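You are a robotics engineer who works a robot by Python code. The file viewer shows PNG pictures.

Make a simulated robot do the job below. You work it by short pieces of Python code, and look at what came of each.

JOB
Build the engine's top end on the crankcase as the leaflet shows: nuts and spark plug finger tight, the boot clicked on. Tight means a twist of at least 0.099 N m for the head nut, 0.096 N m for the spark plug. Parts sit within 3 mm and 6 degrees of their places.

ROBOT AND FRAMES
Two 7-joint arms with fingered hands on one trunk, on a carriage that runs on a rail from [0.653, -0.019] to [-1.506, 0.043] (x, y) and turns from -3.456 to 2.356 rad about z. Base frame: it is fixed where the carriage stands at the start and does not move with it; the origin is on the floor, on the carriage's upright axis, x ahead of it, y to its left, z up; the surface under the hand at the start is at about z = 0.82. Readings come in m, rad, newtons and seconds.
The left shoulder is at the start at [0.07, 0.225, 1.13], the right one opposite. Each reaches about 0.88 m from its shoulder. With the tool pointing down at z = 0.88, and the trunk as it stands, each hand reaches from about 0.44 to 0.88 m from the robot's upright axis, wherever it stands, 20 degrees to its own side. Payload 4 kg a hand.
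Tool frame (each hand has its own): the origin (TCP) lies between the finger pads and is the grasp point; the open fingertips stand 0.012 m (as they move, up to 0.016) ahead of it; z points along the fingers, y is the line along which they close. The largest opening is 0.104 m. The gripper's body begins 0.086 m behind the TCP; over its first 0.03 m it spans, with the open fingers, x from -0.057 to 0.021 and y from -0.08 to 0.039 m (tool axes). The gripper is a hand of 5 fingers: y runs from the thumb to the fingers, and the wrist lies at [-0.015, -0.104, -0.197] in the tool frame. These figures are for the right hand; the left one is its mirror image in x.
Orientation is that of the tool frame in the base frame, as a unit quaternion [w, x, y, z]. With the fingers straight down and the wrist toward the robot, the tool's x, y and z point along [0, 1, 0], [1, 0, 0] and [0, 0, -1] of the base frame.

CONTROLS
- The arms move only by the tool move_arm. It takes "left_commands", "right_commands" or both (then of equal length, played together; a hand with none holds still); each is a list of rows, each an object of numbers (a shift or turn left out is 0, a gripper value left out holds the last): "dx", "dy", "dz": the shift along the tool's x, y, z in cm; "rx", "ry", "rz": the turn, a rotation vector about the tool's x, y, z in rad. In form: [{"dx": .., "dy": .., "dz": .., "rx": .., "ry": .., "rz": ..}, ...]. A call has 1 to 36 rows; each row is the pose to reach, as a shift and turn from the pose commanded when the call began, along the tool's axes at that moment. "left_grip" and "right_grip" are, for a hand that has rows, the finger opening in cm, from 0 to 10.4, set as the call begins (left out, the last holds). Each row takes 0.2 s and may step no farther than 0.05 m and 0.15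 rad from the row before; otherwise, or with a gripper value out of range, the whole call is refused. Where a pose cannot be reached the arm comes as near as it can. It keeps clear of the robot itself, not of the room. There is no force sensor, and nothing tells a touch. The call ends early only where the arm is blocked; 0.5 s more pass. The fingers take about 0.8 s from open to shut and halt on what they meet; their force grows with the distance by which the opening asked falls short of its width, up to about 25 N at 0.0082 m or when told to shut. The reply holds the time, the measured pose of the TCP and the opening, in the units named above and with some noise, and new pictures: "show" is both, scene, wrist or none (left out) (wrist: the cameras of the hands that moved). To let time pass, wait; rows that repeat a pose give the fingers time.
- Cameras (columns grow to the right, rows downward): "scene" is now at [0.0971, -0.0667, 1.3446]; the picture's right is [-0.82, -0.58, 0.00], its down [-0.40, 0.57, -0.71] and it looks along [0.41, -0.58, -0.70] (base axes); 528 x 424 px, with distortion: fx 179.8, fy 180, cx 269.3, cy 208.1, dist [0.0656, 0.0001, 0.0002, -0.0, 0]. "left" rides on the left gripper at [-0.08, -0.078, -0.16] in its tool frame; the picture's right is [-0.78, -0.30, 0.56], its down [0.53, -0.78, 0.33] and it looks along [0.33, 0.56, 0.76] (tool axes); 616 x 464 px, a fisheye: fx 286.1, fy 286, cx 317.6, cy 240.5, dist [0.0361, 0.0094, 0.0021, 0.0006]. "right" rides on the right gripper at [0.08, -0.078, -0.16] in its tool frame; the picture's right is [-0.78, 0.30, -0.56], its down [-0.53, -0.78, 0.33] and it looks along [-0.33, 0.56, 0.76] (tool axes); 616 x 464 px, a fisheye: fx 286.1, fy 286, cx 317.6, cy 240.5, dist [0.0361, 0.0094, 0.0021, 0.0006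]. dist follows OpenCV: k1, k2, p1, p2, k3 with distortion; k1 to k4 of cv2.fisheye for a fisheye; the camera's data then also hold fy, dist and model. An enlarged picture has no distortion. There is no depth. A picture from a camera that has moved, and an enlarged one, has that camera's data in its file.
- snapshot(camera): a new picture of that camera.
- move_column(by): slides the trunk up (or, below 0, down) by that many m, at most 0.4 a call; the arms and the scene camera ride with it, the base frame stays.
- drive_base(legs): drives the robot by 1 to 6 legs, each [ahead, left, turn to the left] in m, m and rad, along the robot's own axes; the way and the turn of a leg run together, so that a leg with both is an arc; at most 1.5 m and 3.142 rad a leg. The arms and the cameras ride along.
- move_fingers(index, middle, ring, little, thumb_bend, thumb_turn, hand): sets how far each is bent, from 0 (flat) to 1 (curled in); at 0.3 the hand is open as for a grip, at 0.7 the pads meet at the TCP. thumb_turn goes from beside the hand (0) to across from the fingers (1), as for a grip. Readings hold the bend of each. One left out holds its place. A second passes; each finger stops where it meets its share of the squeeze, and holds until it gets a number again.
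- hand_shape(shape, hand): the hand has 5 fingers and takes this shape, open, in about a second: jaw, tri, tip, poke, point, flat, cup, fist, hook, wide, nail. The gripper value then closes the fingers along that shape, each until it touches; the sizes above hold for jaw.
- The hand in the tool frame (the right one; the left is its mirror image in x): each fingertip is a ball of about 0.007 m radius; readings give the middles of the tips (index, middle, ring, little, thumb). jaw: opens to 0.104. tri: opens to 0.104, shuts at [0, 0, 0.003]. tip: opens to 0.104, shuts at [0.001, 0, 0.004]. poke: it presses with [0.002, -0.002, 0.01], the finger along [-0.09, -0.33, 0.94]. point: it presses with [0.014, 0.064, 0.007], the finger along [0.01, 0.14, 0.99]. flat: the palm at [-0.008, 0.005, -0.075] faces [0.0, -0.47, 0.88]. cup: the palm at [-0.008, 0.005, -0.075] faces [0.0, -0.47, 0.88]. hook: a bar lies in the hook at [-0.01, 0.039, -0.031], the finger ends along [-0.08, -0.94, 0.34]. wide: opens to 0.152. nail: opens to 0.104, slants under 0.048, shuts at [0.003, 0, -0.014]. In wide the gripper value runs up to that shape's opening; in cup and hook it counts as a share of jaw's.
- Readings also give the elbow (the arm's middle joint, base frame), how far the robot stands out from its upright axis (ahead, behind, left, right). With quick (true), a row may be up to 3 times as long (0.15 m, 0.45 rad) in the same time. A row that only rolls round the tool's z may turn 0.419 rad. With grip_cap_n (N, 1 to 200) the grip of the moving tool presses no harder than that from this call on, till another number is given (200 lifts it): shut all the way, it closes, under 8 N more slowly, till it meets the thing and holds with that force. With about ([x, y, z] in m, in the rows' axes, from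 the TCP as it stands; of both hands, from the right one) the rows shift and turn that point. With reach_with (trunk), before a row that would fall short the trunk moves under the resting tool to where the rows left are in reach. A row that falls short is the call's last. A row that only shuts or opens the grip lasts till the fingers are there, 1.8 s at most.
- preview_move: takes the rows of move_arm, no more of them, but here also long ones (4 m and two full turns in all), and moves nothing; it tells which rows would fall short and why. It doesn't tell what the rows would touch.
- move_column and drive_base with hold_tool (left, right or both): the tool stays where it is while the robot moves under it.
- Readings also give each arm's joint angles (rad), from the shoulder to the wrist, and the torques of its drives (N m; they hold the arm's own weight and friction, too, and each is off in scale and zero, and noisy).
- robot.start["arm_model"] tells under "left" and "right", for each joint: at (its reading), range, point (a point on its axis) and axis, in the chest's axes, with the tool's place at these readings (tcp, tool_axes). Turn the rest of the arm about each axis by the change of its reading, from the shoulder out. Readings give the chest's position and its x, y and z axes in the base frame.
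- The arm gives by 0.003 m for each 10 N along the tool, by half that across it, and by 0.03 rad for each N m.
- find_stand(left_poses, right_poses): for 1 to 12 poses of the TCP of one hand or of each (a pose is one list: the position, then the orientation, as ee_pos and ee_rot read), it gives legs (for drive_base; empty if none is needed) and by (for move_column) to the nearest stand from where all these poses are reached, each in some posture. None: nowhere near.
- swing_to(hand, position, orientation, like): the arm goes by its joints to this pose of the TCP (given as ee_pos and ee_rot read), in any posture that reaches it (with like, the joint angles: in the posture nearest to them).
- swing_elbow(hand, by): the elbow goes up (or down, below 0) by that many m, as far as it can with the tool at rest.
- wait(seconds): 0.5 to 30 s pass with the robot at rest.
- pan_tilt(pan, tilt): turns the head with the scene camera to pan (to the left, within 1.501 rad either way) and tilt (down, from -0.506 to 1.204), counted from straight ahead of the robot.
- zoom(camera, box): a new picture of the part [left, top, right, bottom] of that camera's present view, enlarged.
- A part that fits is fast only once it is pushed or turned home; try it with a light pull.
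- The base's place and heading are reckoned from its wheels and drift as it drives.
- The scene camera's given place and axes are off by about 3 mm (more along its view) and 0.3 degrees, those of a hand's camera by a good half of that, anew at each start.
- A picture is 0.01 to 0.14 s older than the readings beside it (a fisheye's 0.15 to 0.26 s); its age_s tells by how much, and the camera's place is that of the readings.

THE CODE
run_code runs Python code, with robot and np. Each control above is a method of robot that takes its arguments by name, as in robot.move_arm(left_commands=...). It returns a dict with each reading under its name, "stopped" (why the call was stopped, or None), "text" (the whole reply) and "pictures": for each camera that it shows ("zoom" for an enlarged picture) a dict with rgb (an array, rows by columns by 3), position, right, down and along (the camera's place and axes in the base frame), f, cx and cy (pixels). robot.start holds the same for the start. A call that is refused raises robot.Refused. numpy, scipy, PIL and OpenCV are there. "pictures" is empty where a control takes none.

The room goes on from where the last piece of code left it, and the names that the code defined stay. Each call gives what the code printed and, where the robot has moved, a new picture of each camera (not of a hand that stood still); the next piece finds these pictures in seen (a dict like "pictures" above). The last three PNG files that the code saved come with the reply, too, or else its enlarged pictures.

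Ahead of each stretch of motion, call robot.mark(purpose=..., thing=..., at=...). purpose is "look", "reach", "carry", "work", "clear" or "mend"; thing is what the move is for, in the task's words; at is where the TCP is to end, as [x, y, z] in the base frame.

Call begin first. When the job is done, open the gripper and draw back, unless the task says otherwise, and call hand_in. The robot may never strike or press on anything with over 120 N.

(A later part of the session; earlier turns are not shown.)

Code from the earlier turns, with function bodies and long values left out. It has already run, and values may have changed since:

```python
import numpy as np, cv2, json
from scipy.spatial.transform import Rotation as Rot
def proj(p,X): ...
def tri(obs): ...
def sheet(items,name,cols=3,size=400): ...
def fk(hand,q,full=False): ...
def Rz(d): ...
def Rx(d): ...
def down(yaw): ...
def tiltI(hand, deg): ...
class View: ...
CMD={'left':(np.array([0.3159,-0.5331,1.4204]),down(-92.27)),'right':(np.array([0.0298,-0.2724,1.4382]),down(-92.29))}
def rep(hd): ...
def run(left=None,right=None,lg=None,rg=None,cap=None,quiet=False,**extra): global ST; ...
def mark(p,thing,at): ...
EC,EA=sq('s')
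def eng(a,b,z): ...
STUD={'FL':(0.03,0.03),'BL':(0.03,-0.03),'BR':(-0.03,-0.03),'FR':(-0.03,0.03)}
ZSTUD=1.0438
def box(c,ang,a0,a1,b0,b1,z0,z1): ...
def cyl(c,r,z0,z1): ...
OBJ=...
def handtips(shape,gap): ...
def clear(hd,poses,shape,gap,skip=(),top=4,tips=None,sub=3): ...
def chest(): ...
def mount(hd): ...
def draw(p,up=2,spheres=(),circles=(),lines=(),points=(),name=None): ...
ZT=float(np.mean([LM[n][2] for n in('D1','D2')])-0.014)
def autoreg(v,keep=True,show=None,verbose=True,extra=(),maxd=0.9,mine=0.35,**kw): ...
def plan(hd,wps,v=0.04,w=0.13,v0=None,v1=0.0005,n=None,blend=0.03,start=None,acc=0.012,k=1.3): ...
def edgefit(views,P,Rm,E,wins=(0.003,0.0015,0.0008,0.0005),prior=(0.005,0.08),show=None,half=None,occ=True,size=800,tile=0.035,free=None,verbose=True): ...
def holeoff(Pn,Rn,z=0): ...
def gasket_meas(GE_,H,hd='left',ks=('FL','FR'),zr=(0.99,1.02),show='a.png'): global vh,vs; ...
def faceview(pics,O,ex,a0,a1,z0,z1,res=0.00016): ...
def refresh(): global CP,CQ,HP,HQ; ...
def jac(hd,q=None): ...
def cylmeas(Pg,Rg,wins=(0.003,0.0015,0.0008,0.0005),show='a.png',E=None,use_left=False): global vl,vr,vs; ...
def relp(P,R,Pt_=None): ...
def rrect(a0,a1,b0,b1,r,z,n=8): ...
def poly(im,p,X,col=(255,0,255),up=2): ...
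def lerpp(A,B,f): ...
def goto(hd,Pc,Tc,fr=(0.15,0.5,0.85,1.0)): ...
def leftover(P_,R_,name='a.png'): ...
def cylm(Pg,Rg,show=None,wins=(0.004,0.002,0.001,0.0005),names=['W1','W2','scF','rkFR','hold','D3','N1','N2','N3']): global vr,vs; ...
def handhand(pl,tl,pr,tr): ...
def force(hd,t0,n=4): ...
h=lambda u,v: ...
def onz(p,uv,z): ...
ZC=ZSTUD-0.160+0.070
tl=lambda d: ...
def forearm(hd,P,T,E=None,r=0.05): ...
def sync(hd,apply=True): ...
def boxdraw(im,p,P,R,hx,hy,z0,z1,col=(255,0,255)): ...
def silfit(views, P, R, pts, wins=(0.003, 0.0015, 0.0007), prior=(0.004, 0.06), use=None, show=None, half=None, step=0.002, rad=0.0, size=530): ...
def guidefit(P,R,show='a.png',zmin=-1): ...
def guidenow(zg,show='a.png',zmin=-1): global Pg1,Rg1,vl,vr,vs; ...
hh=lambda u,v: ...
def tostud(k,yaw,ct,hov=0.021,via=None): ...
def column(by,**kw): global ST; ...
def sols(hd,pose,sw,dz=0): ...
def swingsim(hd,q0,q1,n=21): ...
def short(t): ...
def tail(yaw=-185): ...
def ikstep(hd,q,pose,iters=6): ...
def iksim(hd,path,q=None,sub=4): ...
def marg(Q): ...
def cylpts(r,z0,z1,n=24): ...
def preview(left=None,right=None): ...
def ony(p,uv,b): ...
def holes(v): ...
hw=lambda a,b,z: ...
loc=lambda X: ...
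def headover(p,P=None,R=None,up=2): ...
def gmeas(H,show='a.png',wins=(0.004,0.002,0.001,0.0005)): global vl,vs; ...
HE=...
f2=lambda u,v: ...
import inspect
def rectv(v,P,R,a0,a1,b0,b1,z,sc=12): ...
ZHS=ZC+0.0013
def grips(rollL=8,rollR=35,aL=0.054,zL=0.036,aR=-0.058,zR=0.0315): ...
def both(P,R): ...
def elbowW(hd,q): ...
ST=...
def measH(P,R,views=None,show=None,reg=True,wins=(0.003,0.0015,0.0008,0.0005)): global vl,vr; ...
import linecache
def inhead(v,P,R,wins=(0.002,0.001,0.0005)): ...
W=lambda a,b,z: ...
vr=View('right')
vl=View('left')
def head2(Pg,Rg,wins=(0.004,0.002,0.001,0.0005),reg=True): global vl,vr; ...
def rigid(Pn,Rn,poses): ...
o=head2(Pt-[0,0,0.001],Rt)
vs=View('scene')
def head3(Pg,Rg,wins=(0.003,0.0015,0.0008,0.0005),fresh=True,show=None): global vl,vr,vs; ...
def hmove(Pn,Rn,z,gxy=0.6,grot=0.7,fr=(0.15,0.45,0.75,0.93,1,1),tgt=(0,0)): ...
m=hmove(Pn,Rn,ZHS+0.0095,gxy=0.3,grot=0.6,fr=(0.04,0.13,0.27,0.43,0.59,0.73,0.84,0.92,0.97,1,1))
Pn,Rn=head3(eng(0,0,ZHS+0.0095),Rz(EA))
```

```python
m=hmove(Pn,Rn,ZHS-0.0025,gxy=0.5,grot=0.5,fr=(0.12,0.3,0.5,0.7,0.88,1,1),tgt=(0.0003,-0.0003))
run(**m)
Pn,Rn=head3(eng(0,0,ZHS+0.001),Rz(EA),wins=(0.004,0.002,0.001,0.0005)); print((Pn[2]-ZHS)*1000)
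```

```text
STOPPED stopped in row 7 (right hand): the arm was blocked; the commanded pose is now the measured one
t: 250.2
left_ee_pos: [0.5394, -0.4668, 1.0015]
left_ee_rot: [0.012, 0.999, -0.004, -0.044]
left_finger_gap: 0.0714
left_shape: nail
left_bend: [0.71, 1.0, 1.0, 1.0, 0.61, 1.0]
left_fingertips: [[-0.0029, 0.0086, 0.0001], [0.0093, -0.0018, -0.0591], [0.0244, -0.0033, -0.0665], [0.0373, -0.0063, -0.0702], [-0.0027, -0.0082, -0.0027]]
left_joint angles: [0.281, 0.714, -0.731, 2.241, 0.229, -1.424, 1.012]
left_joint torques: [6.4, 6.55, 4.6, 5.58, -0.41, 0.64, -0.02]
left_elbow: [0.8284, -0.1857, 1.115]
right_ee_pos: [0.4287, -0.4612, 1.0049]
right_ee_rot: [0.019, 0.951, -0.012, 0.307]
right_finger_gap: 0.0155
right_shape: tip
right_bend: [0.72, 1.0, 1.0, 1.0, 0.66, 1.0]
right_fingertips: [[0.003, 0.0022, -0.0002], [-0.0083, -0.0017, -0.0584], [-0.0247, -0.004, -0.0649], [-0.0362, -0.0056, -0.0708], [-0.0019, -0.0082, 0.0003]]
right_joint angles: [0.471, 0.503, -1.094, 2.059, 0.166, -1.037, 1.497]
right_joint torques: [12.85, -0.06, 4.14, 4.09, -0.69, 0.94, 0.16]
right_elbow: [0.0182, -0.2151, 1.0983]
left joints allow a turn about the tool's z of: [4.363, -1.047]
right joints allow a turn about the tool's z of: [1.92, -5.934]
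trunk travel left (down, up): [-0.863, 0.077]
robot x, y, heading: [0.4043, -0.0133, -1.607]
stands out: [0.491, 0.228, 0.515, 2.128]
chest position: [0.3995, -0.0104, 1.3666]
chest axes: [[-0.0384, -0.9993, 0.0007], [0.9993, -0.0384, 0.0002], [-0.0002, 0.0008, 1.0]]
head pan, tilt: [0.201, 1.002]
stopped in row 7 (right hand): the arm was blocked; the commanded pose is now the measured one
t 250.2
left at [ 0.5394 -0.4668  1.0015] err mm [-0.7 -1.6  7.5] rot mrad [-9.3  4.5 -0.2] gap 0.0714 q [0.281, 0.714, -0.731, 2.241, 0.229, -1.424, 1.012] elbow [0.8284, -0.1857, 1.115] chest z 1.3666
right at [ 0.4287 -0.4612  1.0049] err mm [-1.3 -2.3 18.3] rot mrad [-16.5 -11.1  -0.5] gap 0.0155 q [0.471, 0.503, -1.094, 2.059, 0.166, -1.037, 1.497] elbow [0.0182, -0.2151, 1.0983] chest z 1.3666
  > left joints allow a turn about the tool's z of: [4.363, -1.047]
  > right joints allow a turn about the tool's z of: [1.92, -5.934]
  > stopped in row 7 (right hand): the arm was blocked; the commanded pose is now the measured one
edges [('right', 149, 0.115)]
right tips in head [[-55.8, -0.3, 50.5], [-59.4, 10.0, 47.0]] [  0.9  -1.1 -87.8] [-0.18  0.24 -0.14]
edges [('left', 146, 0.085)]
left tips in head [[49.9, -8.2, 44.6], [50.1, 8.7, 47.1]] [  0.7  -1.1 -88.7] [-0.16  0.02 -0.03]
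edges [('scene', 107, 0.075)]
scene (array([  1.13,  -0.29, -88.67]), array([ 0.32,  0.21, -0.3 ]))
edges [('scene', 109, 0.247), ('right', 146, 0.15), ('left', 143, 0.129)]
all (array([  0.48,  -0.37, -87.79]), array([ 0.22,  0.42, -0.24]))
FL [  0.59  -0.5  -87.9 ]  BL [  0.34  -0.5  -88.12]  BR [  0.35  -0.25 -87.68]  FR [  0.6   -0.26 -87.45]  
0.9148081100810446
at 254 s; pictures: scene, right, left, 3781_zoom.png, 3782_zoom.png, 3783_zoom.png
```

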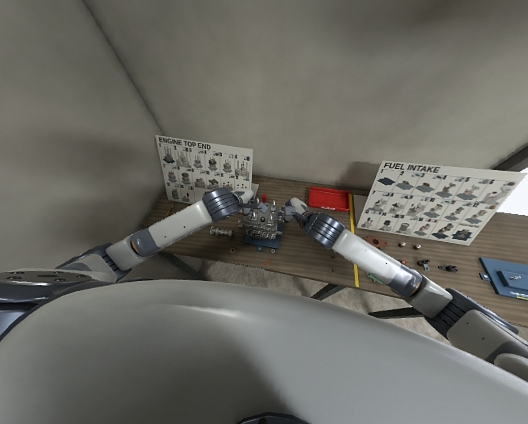

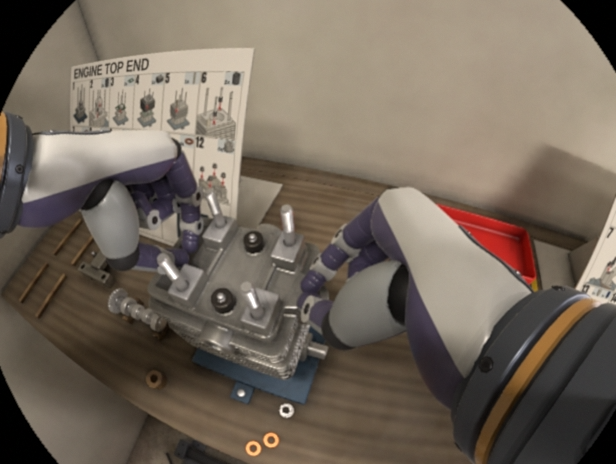

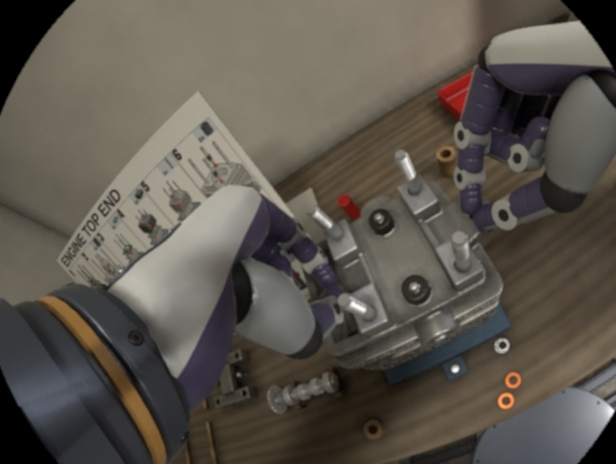

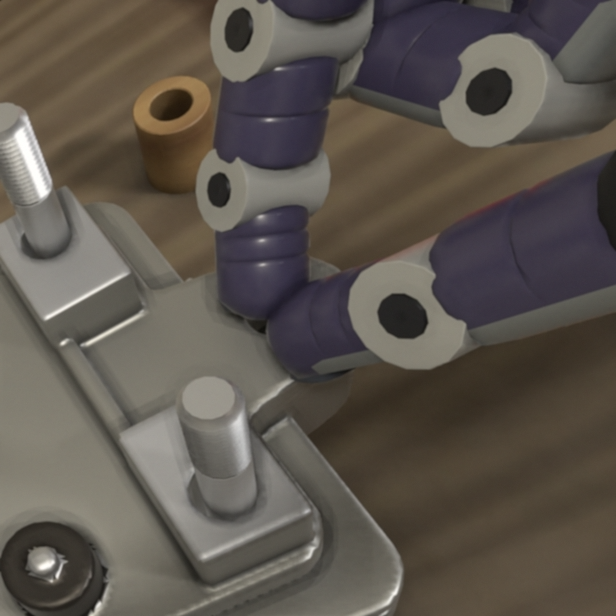

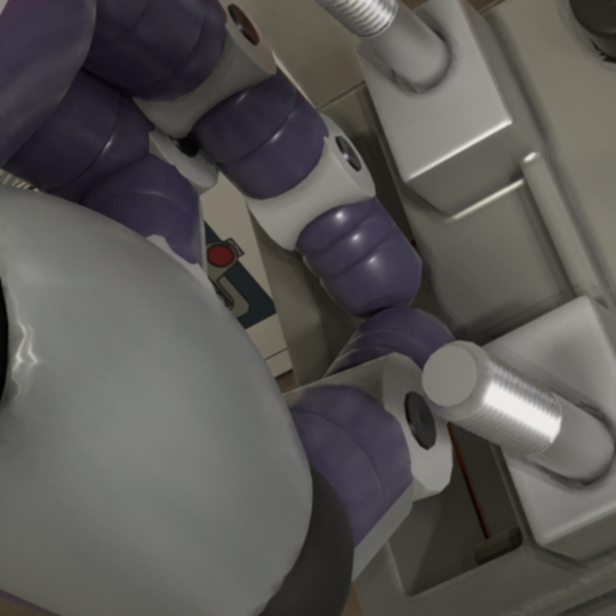

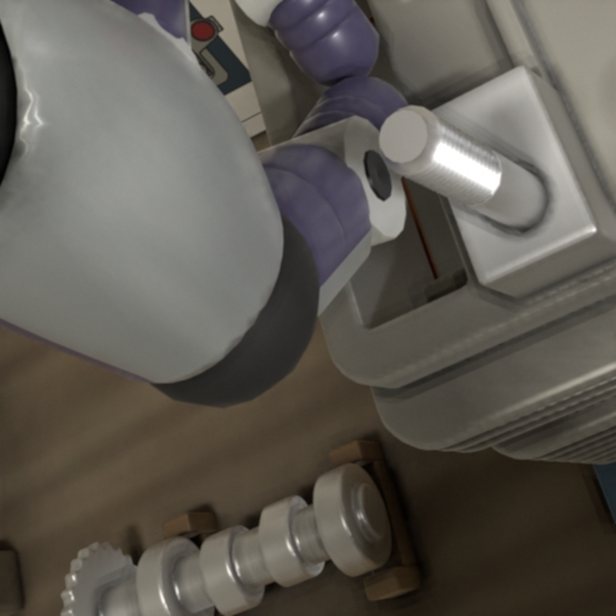

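```python
sync('left'); sync('right'); rep('left'); rep('right')
PHD=np.r_[Pn[:2],ZHS+0.0004]; RHD=Rz(EA-0.15); H0,HQ=PHD,RHD
OBJ['head']=box(PHD,EA,-0.05,0.069,-0.05,0.05,ZHS,ZHS+0.027); OBJ['headtop']=box(PHD,EA,-0.042,0.07,-0.042,0.042,ZHS,ZHS+0.038)
OBJ['boss']=box(PHD,EA,-0.069,-0.04,-0.014,0.014,ZHS+0.01,ZHS+0.038); OBJ['headport']=box(PHD,EA,-0.014,0.014,-0.055,0.055,ZHS+0.004,ZHS+0.033)
for k,(a,b) in STUD.items():
    sa,sb=np.sign(a),np.sign(b); OBJ['ped'+k]=box(PHD,EA,*sorted((sa*0.0212,sa*0.0389)),*sorted((sb*0.0134,sb*0.0389)),ZHS,ZHS+0.0526)
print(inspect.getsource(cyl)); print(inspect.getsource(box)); print(OBJ['cam'],OBJ['plug'])
C=np.array([0.68,-0.44,ZT+0.02])
sheet([draw(v.look(C,0.075),1) for v in (vs,vl,vr)],'a.png',3,660)
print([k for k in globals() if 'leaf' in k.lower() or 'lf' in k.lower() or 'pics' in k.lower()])
```

```text
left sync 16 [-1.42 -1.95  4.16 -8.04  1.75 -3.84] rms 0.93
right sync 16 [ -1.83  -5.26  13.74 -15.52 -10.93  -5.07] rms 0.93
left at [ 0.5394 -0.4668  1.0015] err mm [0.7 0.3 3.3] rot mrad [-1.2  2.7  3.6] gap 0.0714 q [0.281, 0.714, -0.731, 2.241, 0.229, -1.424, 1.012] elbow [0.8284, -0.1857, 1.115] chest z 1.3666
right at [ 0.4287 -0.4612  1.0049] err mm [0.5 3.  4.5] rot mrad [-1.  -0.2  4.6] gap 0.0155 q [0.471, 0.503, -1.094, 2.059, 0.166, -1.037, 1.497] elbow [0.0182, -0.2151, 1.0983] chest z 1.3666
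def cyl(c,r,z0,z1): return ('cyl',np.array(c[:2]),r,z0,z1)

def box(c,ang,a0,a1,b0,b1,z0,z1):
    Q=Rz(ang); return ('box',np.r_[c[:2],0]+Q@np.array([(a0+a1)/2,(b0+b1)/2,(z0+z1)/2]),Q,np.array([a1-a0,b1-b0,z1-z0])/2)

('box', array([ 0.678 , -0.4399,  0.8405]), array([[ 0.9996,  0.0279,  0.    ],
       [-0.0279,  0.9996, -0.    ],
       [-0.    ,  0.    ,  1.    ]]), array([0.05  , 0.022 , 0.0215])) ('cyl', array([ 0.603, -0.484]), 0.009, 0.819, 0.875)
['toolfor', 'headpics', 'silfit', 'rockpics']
at 256 s; pictures: scene, a.png
```

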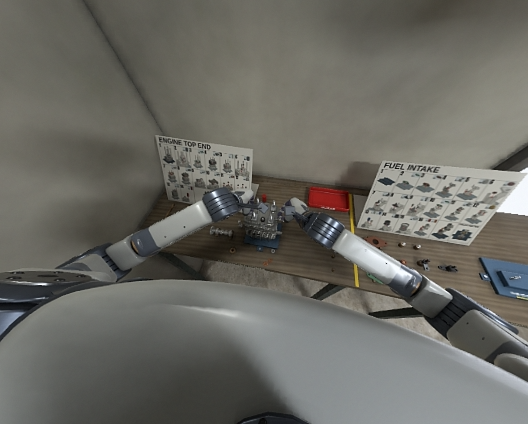

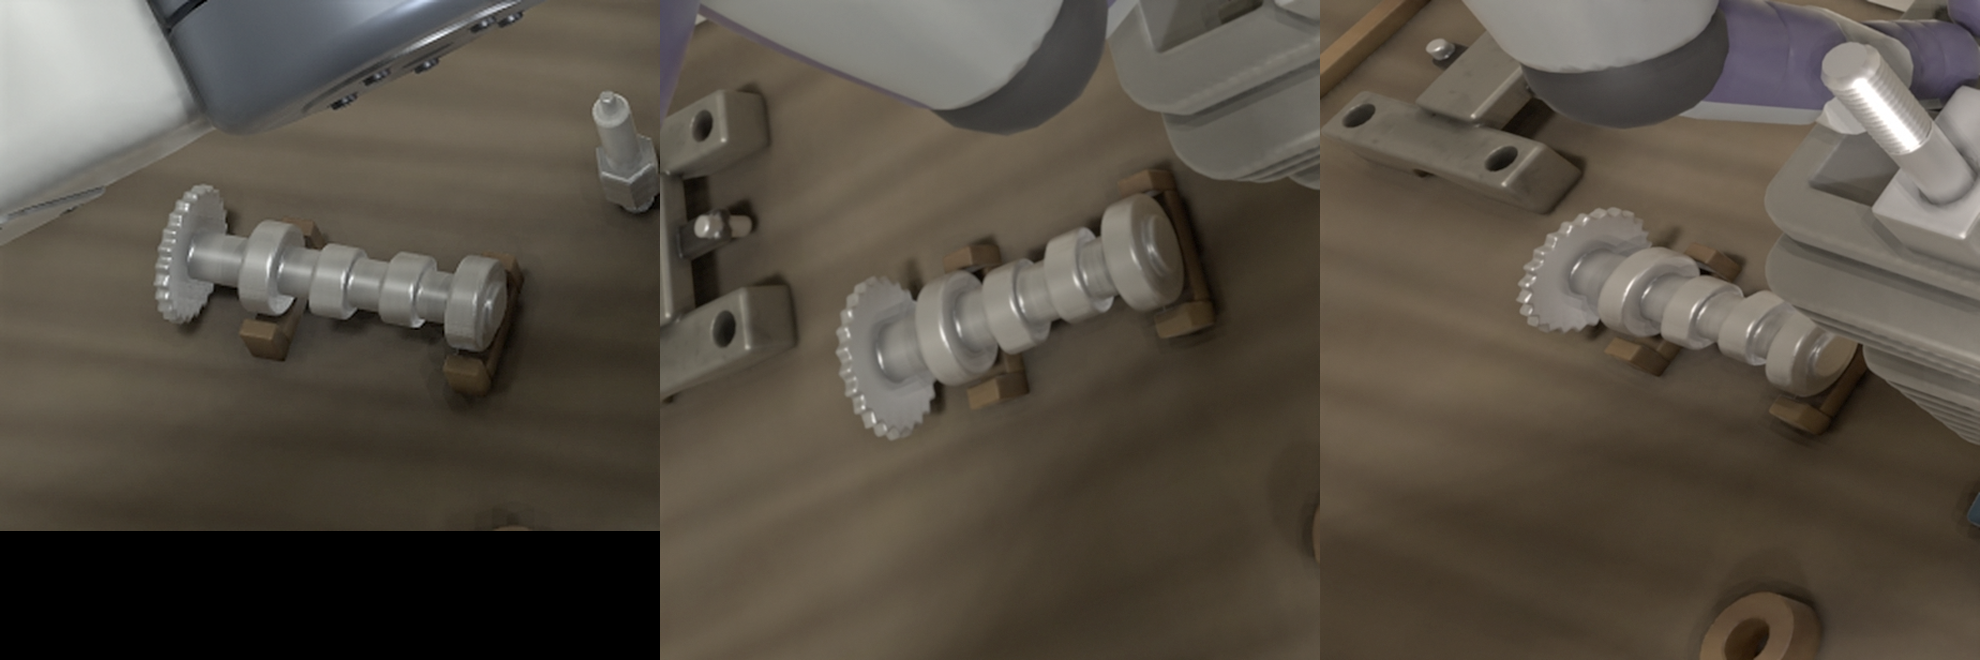

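```python
for v in (View('left'),View('right')):
    o,Rm=mount(v.cam); T=v.R0@Rm.T; print(v.cam,v.o0-T@o,CMD[v.cam][0])
import os; print([f for f in os.listdir('.') if not f.endswith('zoom.png')][:80])
```

```text
left [ 0.538  -0.4635  1.0016] [ 0.5387 -0.4671  0.9982]
right [ 0.4289 -0.4607  1.0048] [ 0.4282 -0.4642  1.0004]
['now.json', '.link', '.new', 'a.png', '.mark', 'c.png', '.shown', 'printed.txt', 'pics', 'b.png']
at 258 s; pictures: none, as the robot has not moved
```

```python
vs=View('scene'); vr=View('right'); vl=View('left')
for v in (vs,vr,vl): autoreg(v,keep=False,win=.004,mine=.3)
C=np.array([0.68,-0.44,ZT+0.02])
pc=[v.look(C,0.055) for v in (vs,vl,vr)]
sheet([draw(p,2) for p in pc[:2]],'a.png',2,1000); print([p['rgb'].shape for p in pc])
print(os.listdir('pics')[:10],len(os.listdir('pics')))
```

```text
scene reg [ 0.05  0.05  0.02  0.05 -0.07 -0.08] {'W1': 0.02, 'W2': 0.04, 'scF': 0.16, 'hold': 0.05, 'N1': 0.03}
right reg [-1.02 -0.16 -0.58 -0.12  0.27 -2.06] {'W1': 0.09, 'W2': 0.07, 'scF': 0.41, 'rkFR': 0.18, 'rkFL': 0.13, 'rkBL': 0.66, 'hold': 0.07, 'N1': 0.02}
left reg [ 0.25 -1.59 -2.04 -0.11  0.65 -0.73] {'W1': 0.04, 'W2': 0.04, 'scF': 0.31, 'rkFR': 0.07, 'hold': 0.12, 'N1': 0.04}
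[(425, 528, 3), (616, 616, 3), (616, 616, 3)]
['1779_zoom.png', '1115_zoom.png', '669_zoom.json', '1725_zoom.png', '1844_zoom.png', '011_zoom.png', '1630_right.json', '3367_zoom.json', '1131_zoom.json', '1313_zoom.json'] 7674
at 263 s; pictures: a.png
```

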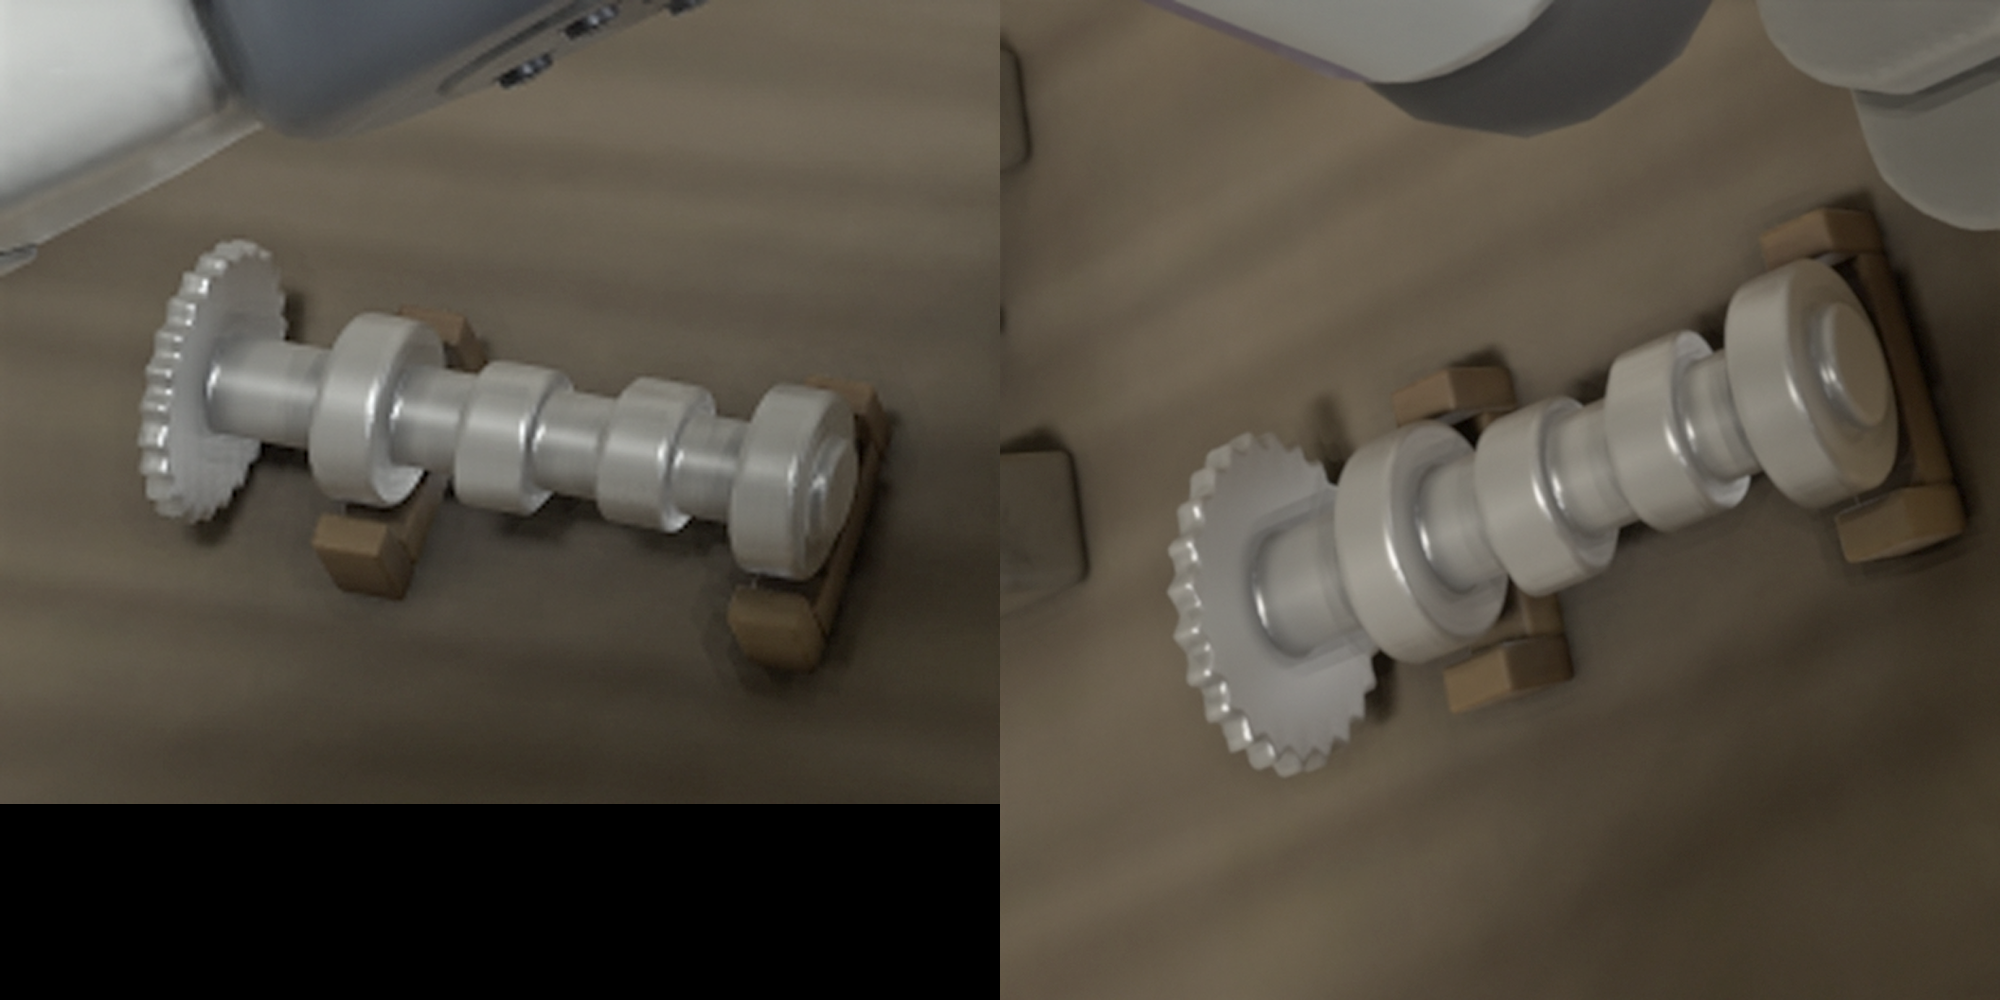

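```python
s0=0.528; s1=0.616
E0,e=tri([(pc[0],(838*s0,497*s0)),(pc[1],(856*s1,362*s1))]); print(E0,e)
E1,e=tri([(pc[0],(213*s0,381*s0)),(pc[1],(272*s1,604*s1))]); print(E1,e,np.linalg.norm(E1-E0))
ax=(E1-E0); CA=np.degrees(np.arctan2(ax[1],ax[0])); print(CA)
RK=Rz(CA); PK_=E0+RK@[0.037,0,0]; PK_[2]=(E0[2]+E1[2])/2
def camrect(p,P,R,sc=14):
    # plane through the axis, square to the view
    d=P-np.array(p['position']); n=np.cross(R[:,0],d); n/=np.linalg.norm(n); n*=-np.sign(n@R[:,1])
    A,B=np.meshgrid(np.arange(-48,66,1/sc),np.arange(-26,26,1/sc)); X=P+(A[...,None]*R[:,0]+B[...,None]*n)/1000
    uv=proj(p,X.reshape(-1,3)).astype(np.float32).reshape(*A.shape,2); im=cv2.remap(p['rgb'],uv[...,0],uv[...,1],cv2.INTER_CUBIC); im=np.clip((im/255.)**0.75*255,0,255).astype(np.uint8)
    for a in range(-40,66,10): cv2.line(im,(int((a+48)*sc),0),(int((a+48)*sc),im.shape[0]),(255,255,0),1); cv2.putText(im,str(a),(int((a+48)*sc)+2,14),0,.5,(255,0,0),1)
    for b in range(-20,26,10): cv2.line(im,(0,int((b+26)*sc)),(im.shape[1],int((b+26)*sc)),(255,255,0),1)
    return im
sheet([camrect(p,PK_,RK) for p in pc],'a.png',1,1400)
```

```text
[ 0.6301 -0.4326  0.8389] [0.36, 0.36]
[ 0.7189 -0.4341  0.8436] [0.07, 0.07] 0.08899125620718089
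-0.9409446146810091
at 263 s; pictures: a.png
```

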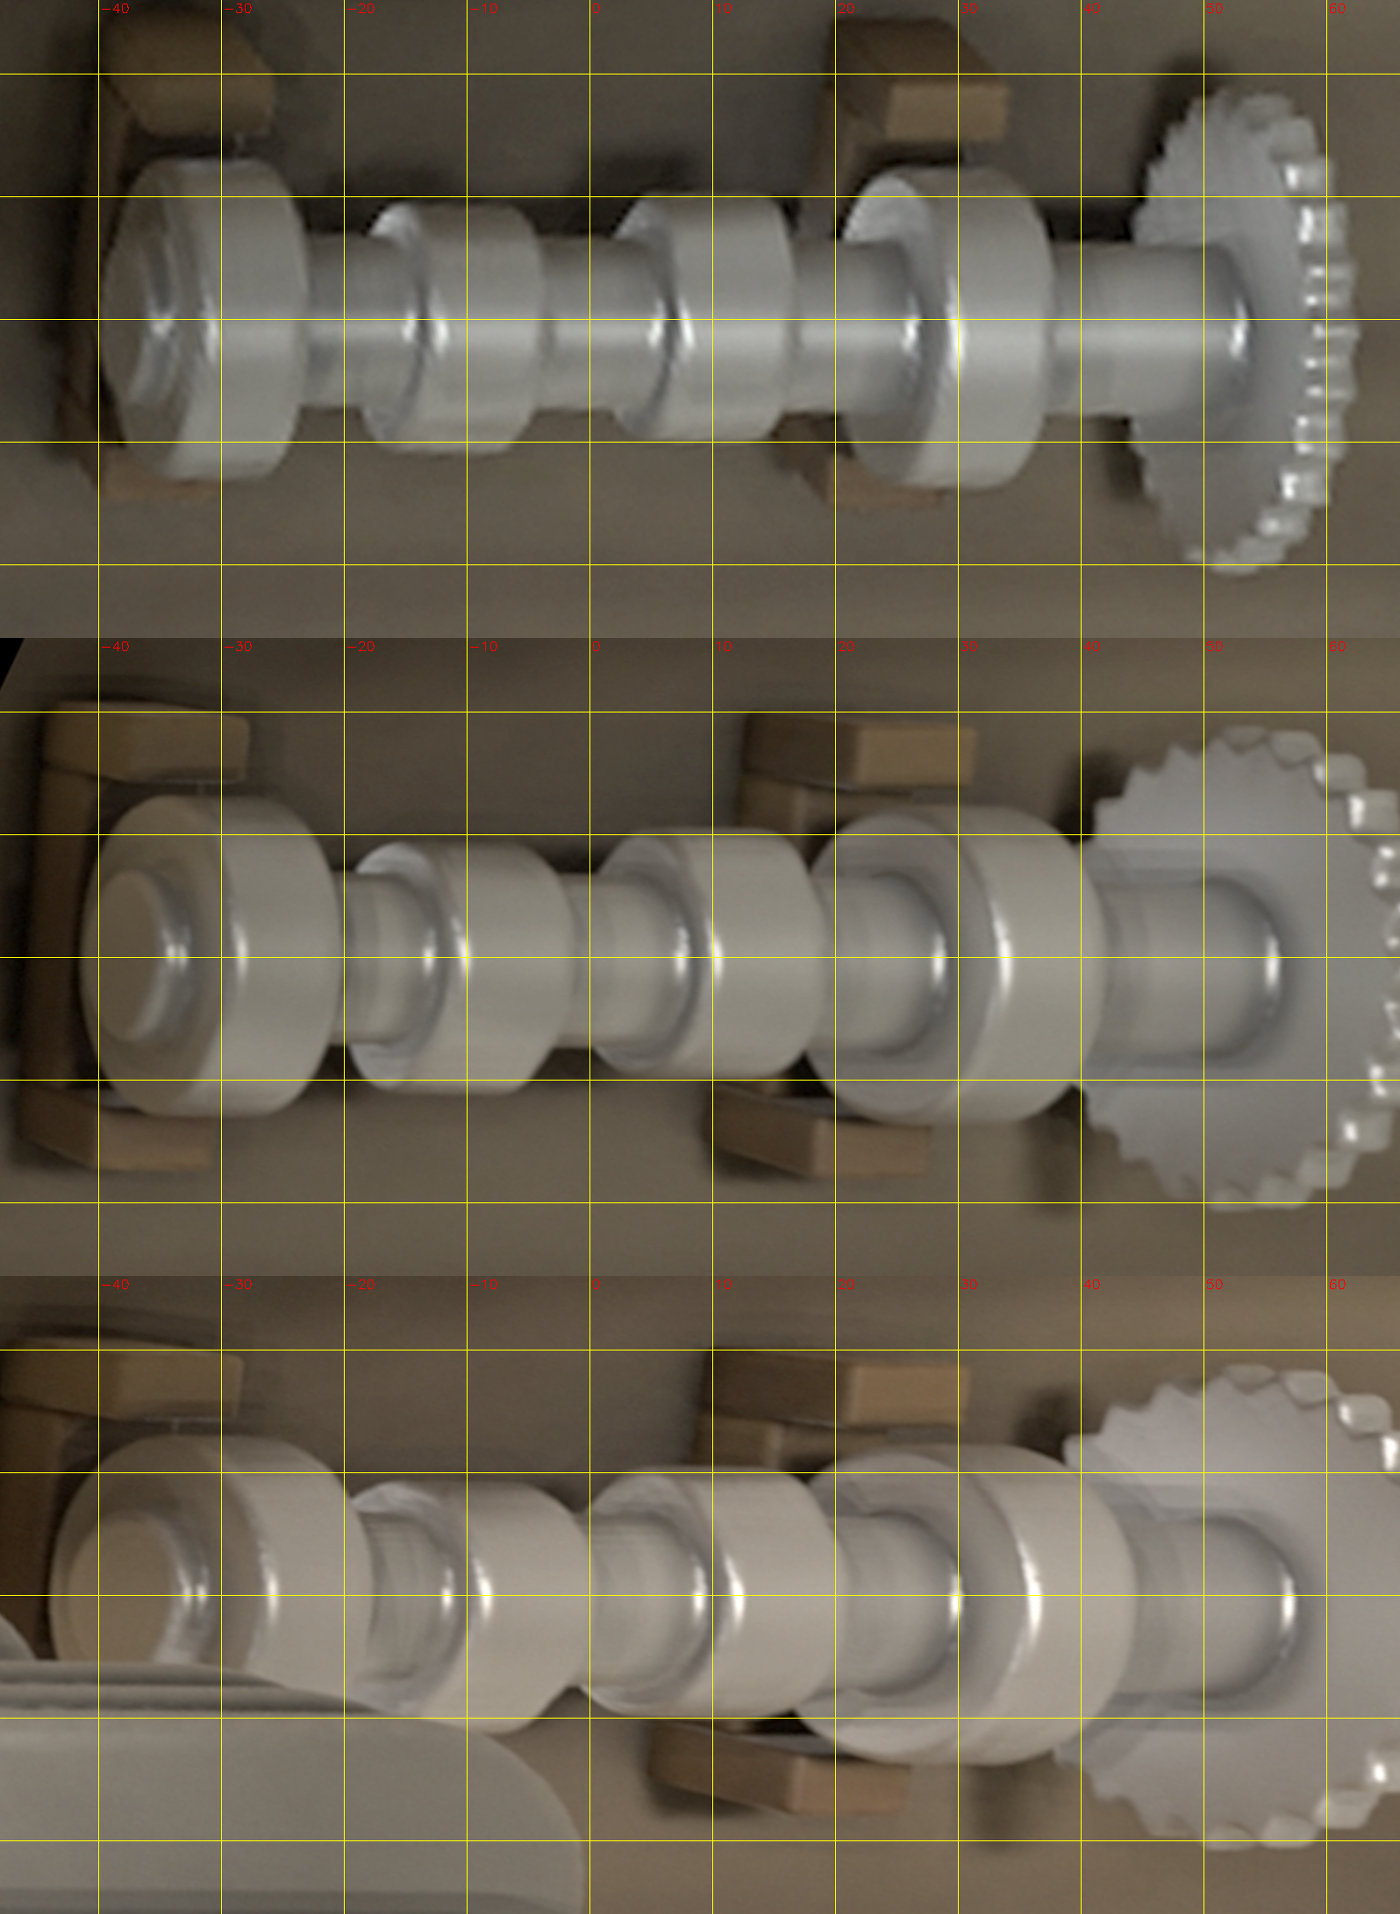

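```python
src=inspect.getsource(edgefit).replace('def edgefit(views,P,Rm,E,','def edgefitv(views,P,Rm,Ef,').replace("    X0=np.array([e[0] for e in E])","    EE=[Ef(v,P,Rm) for v in views]; E=sum(EE,[]); own=np.concatenate([np.full(len(e),i) for i,e in enumerate(EE)])\n    X0=np.array([e[0] for e in E])").replace("ok&=dd.min(0)<.48","ok&=(dd.min(0)<.48)&(own==vi)").replace("for v in views:\n            p=v.look(P+Rm@cen","for vi,v in enumerate(views):\n            p=v.look(P+Rm@cen").replace("(proj(p,P+X0@Rm.T)+.5)","(proj(p,P+X0[own==vi]@Rm.T)+.5)")
exec(src)
CAMS=[(-0.0365,-0.034,.007,0),(-0.034,-0.026,.013,0),(-0.026,-0.0145,.007,0),(-0.0145,-0.0055,.010,-.001),(-0.0055,0.0055,.007,0),(0.0055,0.0145,.010,.001),(0.0145,0.026,.007,0),(0.026,0.034,.013,0),(0.034,0.0525,.007,0),(0.0525,0.056,.0195,0)]
def camhit(o,X):
    t=np.linspace(0.0008,0.06,150); d=(o-X)/np.linalg.norm(o-X); Y=X+t[:,None]*d
    return any(((Y[:,0]>a0)&(Y[:,0]<a1)&(np.hypot(Y[:,1]-e,Y[:,2])<r-0.0003)).any() for a0,a1,r,e in CAMS)
def camE(v,P,R):
    o=R.T@(v.o-P); D=np.hypot(o[1],o[2]); ph=np.arctan2(o[2],o[1]); E=[]
    for i,(a0,a1,r,e) in enumerate(CAMS):
        if i in(0,3,5,9): continue
        for s in(-1,1):
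            t=ph+s*np.arccos(r/D)
            for a in np.arange(a0+0.0015,a1-0.001,0.0017): E.append((np.array([a,r*np.cos(t),r*np.sin(t)]),np.array([1.,0,0])))
        if r>0.012:
            for a,sg in((a0,-1),(a1,1)):
                facing=(o[0]-a)*sg>0
                for t in (ph+np.pi if facing else ph)+np.linspace(-1.25,1.25,16):
                    n=np.array([0,np.cos(t),np.sin(t)]); E.append((np.array([a-sg*0.0002,0,0])+(r-0.0002)*n,np.array([0,-n[2],n[1]])))
    return [x for x in E if not camhit(o,x[0])]
def camfit(views,P,R,wins=(0.002,0.001,0.0005),show=None,prior=(0.004,(0.0005,0.06,0.06))): return edgefitv(views,P,R,camE,wins=wins,prior=prior,show=show,size=660)
PCm,RCm=camfit([vs,vl,vr],PK_+RK@[-0.001,-0.0002,0],Rz(CA-0.6),show='a.png'); print(PCm,PCm[2]-ZT,np.degrees(Rot.from_matrix(RCm).as_rotvec()))
CAy=float(np.degrees(np.arctan2(RCm[1,0],RCm[0,0]))); RCm=Rz(CAy)
print(ST['left_fingertips'])
for lean in (0,-10,-15,-20,-25):
    T=down(-90)@tiltI('left',lean); G=(np.array([0.0115,0.001,0.001])-T@[0,0,0.004],T)
    seat=(hw(0,0,0.0522)+HQ@G[0],HQ@G[1]); tips=handtips('tip',0.024); tips[1]=[-.008,-.004,-.046]
    print(lean,clear('left',[seat],'tip',.024,tips=tips,top=5))
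```

```text
edges [('scene', 71, 0.157), ('left', 106, 0.136), ('right', 93, 0.111)]
[ 0.6655 -0.4333  0.842 ] 0.022897565969058564 [-0.0075  0.5596 -1.6851]
[[-0.0029, 0.0086, 0.0001], [0.0093, -0.0018, -0.0591], [0.0244, -0.0033, -0.0665], [0.0373, -0.0063, -0.0702], [-0.0027, -0.0082, -0.0027]]
0 [(-0.4, 'studBL', 'f1'), (2.9, 'pedFL', 'thumb'), (3.9, 'pedBL', 'f0'), (7.1, 'studFL', 'thumb'), (9.6, 'headtop', 'f0')]
-10 [(3.0, 'pedFL', 'thumb'), (4.1, 'pedBL', 'f0'), (4.4, 'studBL', 'f2'), (9.4, 'headtop', 'f0'), (9.9, 'studFL', 'thumb')]
-15 [(3.1, 'pedFL', 'thumb'), (4.1, 'pedBL', 'f0'), (5.8, 'studBL', 'f2'), (9.3, 'headtop', 'f0'), (10.0, 'studFL', 'thumb')]
-20 [(3.2, 'pedFL', 'thumb'), (4.1, 'pedBL', 'f0'), (7.5, 'studBL', 'f2'), (8.3, 'studBR', 'f0'), (9.1, 'studFR', 'thumb')]
-25 [(3.2, 'pedFL', 'thumb'), (4.2, 'pedBL', 'f0'), (4.2, 'studBR', 'f0'), (4.7, 'studFR', 'thumb'), (9.1, 'headtop', 'f0')]
at 266 s; pictures: a.png
```

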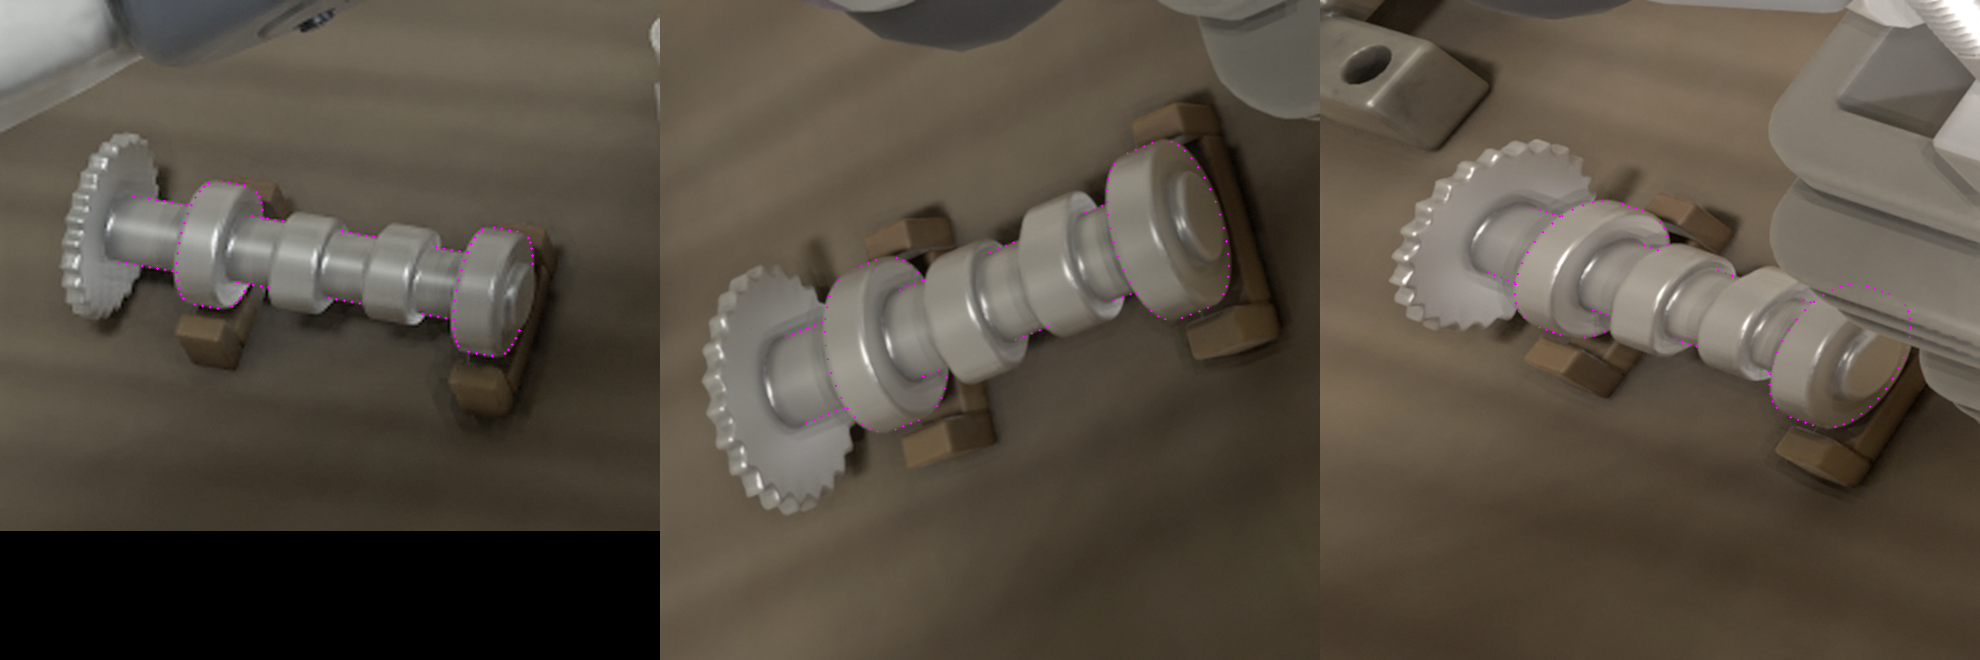

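```python
cl,cr=CMD['left'],CMD['right']
for lean,pitch in ((-6,0),(-10,0),(-14,0),(-10,6),(-10,-6)):
    T=down(-90)@Rx(pitch)@tiltI('left',lean); G=(np.array([0.0115,0.001,0.001])-T@[0,0,0.004],T)
    g=(PCm+RCm@G[0],RCm@G[1]); seat=(hw(0,0,0.0522)+HQ@G[0],HQ@G[1])
    p1=plan('left',[(cl[0]+[0.012,0,0.05],cl[1],.03),(g[0]+[-0.01,0,0.19],g[1],.06),(g[0]+[0,0,0.045],g[1])],v=0.04)
    up=(g[0]+[-0.02,0,0.235],g[1]); ab=(seat[0]+[0,0,0.065],seat[1])
    p2=plan('left',[g,(*up,.07),(*ab,.02),seat],start=p1[-1],v=0.04)
    Q,wv=iksim('left',p1+p2); print(lean,pitch,wv,marg(Q),np.round(Q[len(p1)],2),np.round(Q[-1],2),np.round(T@[0,-.104,-.197],3),clear('left',[seat],'tip',.024,tips=tips,top=3))
```

```text
-6 0 0.0 [1.12 0.92 1.62 0.07 2.42 0.1  2.  ] [-0.03  0.96 -0.68  2.04  0.08 -1.02  1.  ] [ 0.49  0.54 -0.95  2.2   0.12 -1.74  0.99] [-0.021  0.104  0.196] [(3.0, 'pedFL', 'thumb'), (3.0, 'studBL', 'f2'), (4.0, 'pedBL', 'f0')]
-10 0 0.0 [1.16 0.88 1.58 0.07 2.48 0.04 1.99] [ 0.02  0.94 -0.74  2.05  0.02 -1.1   1.  ] [ 0.51  0.5  -0.99  2.18  0.08 -1.8   0.97] [-0.034  0.104  0.194] [(3.0, 'pedFL', 'thumb'), (4.1, 'pedBL', 'f0'), (4.4, 'studBL', 'f2')]
-14 0 0.0001 [ 1.21  0.87  1.49  0.07  2.51 -0.01  1.99] [ 0.06  0.92 -0.8   2.05 -0.03 -1.18  1.  ] [ 0.58  0.49 -1.07  2.15  0.07 -1.86  0.99] [-0.048  0.104  0.191] [(3.1, 'pedFL', 'thumb'), (4.1, 'pedBL', 'f0'), (5.6, 'studBL', 'f2')]
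-10 6 0.0 [ 1.23  0.87  1.59  0.12  2.35 -0.    2.  ] [ 0.08  0.93 -0.74  2.02  0.18 -1.17  0.9 ] [ 0.57  0.49 -0.97  2.13  0.22 -1.84  0.96] [-0.034  0.083  0.204] [(1.1, 'studBL', 'f2'), (3.6, 'pedFL', 'thumb'), (3.9, 'pedBL', 'f0')]
-10 -6 0.0 [1.1  0.88 1.57 0.02 2.53 0.09 1.88] [-0.05  0.95 -0.74  2.06 -0.15 -1.04  1.12] [ 0.44  0.51 -1.    2.21 -0.08 -1.75  0.97] [-0.034  0.124  0.182] [(2.8, 'pedFL', 'thumb'), (4.5, 'pedBL', 'f0'), (7.1, 'studBL', 'f1')]
at 266 s; pictures: none, as the robot has not moved
```

```python
for hd in('left','right'):
    q=np.array(ST[hd+'_joint angles']); P,T,pts,axs=fk(hd,q,True)
    print(hd,'q7 axis in tool',np.round(T.T@axs[6],3),'point',np.round(T.T@(pts[6]-P),4),'q6',np.round(T.T@axs[5],3),np.round(T.T@(pts[5]-P),4), 'shoulder',np.round(pts[1],3),np.linalg.norm(pts[3]-pts[1]),np.linalg.norm(pts[5]-pts[3]))
import json,glob
fs=sorted(glob.glob('pics/*_zoom.json'),key=lambda f:int(os.path.basename(f).split('_')[0]))
print(json.load(open(fs[5])))
print(OBJ['leaflet'])
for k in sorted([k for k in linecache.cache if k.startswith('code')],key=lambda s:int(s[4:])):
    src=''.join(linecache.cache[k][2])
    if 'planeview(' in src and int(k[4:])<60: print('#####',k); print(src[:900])
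```

```text
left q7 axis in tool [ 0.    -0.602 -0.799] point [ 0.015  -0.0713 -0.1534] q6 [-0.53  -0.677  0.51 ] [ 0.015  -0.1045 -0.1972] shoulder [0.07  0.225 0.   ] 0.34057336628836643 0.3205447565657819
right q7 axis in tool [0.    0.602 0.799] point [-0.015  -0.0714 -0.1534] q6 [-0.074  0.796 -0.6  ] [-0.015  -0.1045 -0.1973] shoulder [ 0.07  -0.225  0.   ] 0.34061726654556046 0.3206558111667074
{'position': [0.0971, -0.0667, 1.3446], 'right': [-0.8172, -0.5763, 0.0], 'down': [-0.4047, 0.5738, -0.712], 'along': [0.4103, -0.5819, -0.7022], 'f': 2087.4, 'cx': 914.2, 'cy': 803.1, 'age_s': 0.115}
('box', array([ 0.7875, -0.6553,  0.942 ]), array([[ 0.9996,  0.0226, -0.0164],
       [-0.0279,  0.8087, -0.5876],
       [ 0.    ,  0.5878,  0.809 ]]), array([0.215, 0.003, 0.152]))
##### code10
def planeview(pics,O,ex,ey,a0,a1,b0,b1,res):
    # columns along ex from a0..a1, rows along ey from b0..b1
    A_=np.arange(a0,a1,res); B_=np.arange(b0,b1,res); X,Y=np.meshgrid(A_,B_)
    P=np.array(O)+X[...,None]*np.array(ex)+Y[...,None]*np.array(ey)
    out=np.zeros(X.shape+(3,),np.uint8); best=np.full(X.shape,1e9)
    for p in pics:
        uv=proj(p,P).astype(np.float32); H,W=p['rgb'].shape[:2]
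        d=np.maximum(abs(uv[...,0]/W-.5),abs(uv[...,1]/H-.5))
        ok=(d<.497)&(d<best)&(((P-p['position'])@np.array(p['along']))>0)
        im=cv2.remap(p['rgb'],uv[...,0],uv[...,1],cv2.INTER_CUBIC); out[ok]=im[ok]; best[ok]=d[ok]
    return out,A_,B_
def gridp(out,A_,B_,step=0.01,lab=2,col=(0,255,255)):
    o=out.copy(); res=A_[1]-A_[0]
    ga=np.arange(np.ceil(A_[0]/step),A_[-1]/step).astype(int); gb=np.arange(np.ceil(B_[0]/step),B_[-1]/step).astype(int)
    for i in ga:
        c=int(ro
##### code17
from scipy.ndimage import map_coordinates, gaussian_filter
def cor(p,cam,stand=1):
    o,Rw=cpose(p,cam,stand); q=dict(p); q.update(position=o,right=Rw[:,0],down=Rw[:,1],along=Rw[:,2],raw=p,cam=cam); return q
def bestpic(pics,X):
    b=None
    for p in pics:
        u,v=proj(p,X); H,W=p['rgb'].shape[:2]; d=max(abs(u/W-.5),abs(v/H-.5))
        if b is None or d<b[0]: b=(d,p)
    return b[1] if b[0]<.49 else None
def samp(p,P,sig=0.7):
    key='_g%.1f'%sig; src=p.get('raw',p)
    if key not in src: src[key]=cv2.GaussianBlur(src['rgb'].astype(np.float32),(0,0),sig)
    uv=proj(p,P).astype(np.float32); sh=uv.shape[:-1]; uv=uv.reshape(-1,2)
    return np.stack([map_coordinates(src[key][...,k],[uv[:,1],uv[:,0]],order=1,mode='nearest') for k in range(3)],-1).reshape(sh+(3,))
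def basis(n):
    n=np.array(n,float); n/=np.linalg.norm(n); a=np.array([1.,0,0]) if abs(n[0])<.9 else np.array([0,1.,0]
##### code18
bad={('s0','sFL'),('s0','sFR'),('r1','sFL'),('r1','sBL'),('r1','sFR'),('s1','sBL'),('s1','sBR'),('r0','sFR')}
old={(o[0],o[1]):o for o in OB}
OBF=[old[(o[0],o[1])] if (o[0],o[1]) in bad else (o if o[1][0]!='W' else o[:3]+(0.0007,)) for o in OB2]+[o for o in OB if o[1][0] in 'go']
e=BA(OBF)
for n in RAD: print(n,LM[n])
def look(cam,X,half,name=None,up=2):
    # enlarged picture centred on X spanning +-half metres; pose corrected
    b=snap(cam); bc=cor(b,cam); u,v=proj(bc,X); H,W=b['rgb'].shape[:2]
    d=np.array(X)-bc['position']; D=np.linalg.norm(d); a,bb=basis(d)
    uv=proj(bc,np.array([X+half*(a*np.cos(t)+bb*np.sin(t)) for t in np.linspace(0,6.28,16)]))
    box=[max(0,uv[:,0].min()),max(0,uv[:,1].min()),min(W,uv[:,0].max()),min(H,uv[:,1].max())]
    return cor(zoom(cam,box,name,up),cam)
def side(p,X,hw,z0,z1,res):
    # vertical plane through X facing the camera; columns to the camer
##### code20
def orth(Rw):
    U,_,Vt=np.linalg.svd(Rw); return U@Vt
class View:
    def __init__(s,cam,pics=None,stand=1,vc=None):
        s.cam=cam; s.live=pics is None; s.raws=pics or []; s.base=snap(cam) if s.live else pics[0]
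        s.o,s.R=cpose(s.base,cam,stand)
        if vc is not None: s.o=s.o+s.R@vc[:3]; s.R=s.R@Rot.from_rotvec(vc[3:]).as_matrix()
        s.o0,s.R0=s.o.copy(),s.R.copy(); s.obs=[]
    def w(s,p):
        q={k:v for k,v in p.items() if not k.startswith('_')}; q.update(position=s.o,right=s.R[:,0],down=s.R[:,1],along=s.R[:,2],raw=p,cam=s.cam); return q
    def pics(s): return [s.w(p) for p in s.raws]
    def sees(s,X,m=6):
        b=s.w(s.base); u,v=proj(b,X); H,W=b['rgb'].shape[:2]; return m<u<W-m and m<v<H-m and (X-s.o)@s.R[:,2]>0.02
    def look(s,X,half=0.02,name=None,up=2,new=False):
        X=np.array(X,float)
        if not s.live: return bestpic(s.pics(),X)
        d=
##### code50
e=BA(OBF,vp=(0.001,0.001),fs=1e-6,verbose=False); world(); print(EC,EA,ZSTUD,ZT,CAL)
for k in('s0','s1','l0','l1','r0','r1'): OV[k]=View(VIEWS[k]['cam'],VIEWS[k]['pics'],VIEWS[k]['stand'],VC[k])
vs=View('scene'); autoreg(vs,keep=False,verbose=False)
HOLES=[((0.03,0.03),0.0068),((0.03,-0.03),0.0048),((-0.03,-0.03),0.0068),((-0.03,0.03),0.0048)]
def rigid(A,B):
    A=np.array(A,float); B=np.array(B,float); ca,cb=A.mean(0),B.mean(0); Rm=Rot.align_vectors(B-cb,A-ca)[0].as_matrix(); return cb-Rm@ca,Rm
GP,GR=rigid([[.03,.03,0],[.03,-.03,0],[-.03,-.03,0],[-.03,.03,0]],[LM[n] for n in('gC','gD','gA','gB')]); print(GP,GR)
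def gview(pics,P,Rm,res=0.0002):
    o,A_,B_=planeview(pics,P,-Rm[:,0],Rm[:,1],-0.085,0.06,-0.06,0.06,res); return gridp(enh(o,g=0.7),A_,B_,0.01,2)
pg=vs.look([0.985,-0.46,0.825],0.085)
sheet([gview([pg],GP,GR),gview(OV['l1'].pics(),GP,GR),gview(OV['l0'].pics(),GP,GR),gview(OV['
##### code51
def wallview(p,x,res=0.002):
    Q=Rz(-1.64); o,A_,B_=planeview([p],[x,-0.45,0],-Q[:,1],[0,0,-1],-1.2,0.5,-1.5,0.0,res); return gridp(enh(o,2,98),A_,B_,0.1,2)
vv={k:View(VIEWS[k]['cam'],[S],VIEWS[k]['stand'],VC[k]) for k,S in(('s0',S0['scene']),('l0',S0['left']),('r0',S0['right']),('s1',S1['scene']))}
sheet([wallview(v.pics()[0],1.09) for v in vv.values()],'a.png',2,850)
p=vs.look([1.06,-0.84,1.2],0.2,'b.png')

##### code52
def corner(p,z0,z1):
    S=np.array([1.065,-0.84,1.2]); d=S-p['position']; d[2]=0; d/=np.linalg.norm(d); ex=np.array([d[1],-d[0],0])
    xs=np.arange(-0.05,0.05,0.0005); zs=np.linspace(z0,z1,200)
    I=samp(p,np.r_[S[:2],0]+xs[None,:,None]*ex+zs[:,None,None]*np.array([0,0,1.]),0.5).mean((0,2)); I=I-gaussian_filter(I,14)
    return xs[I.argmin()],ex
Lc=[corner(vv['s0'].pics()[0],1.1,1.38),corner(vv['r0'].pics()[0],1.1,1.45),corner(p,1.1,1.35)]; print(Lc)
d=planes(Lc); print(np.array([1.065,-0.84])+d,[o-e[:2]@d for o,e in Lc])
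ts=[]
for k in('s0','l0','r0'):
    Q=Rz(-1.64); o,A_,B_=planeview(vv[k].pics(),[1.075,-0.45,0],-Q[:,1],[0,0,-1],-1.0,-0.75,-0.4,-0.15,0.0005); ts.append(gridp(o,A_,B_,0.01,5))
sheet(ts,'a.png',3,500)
at 266 s; pictures: none, as the robot has not moved
```

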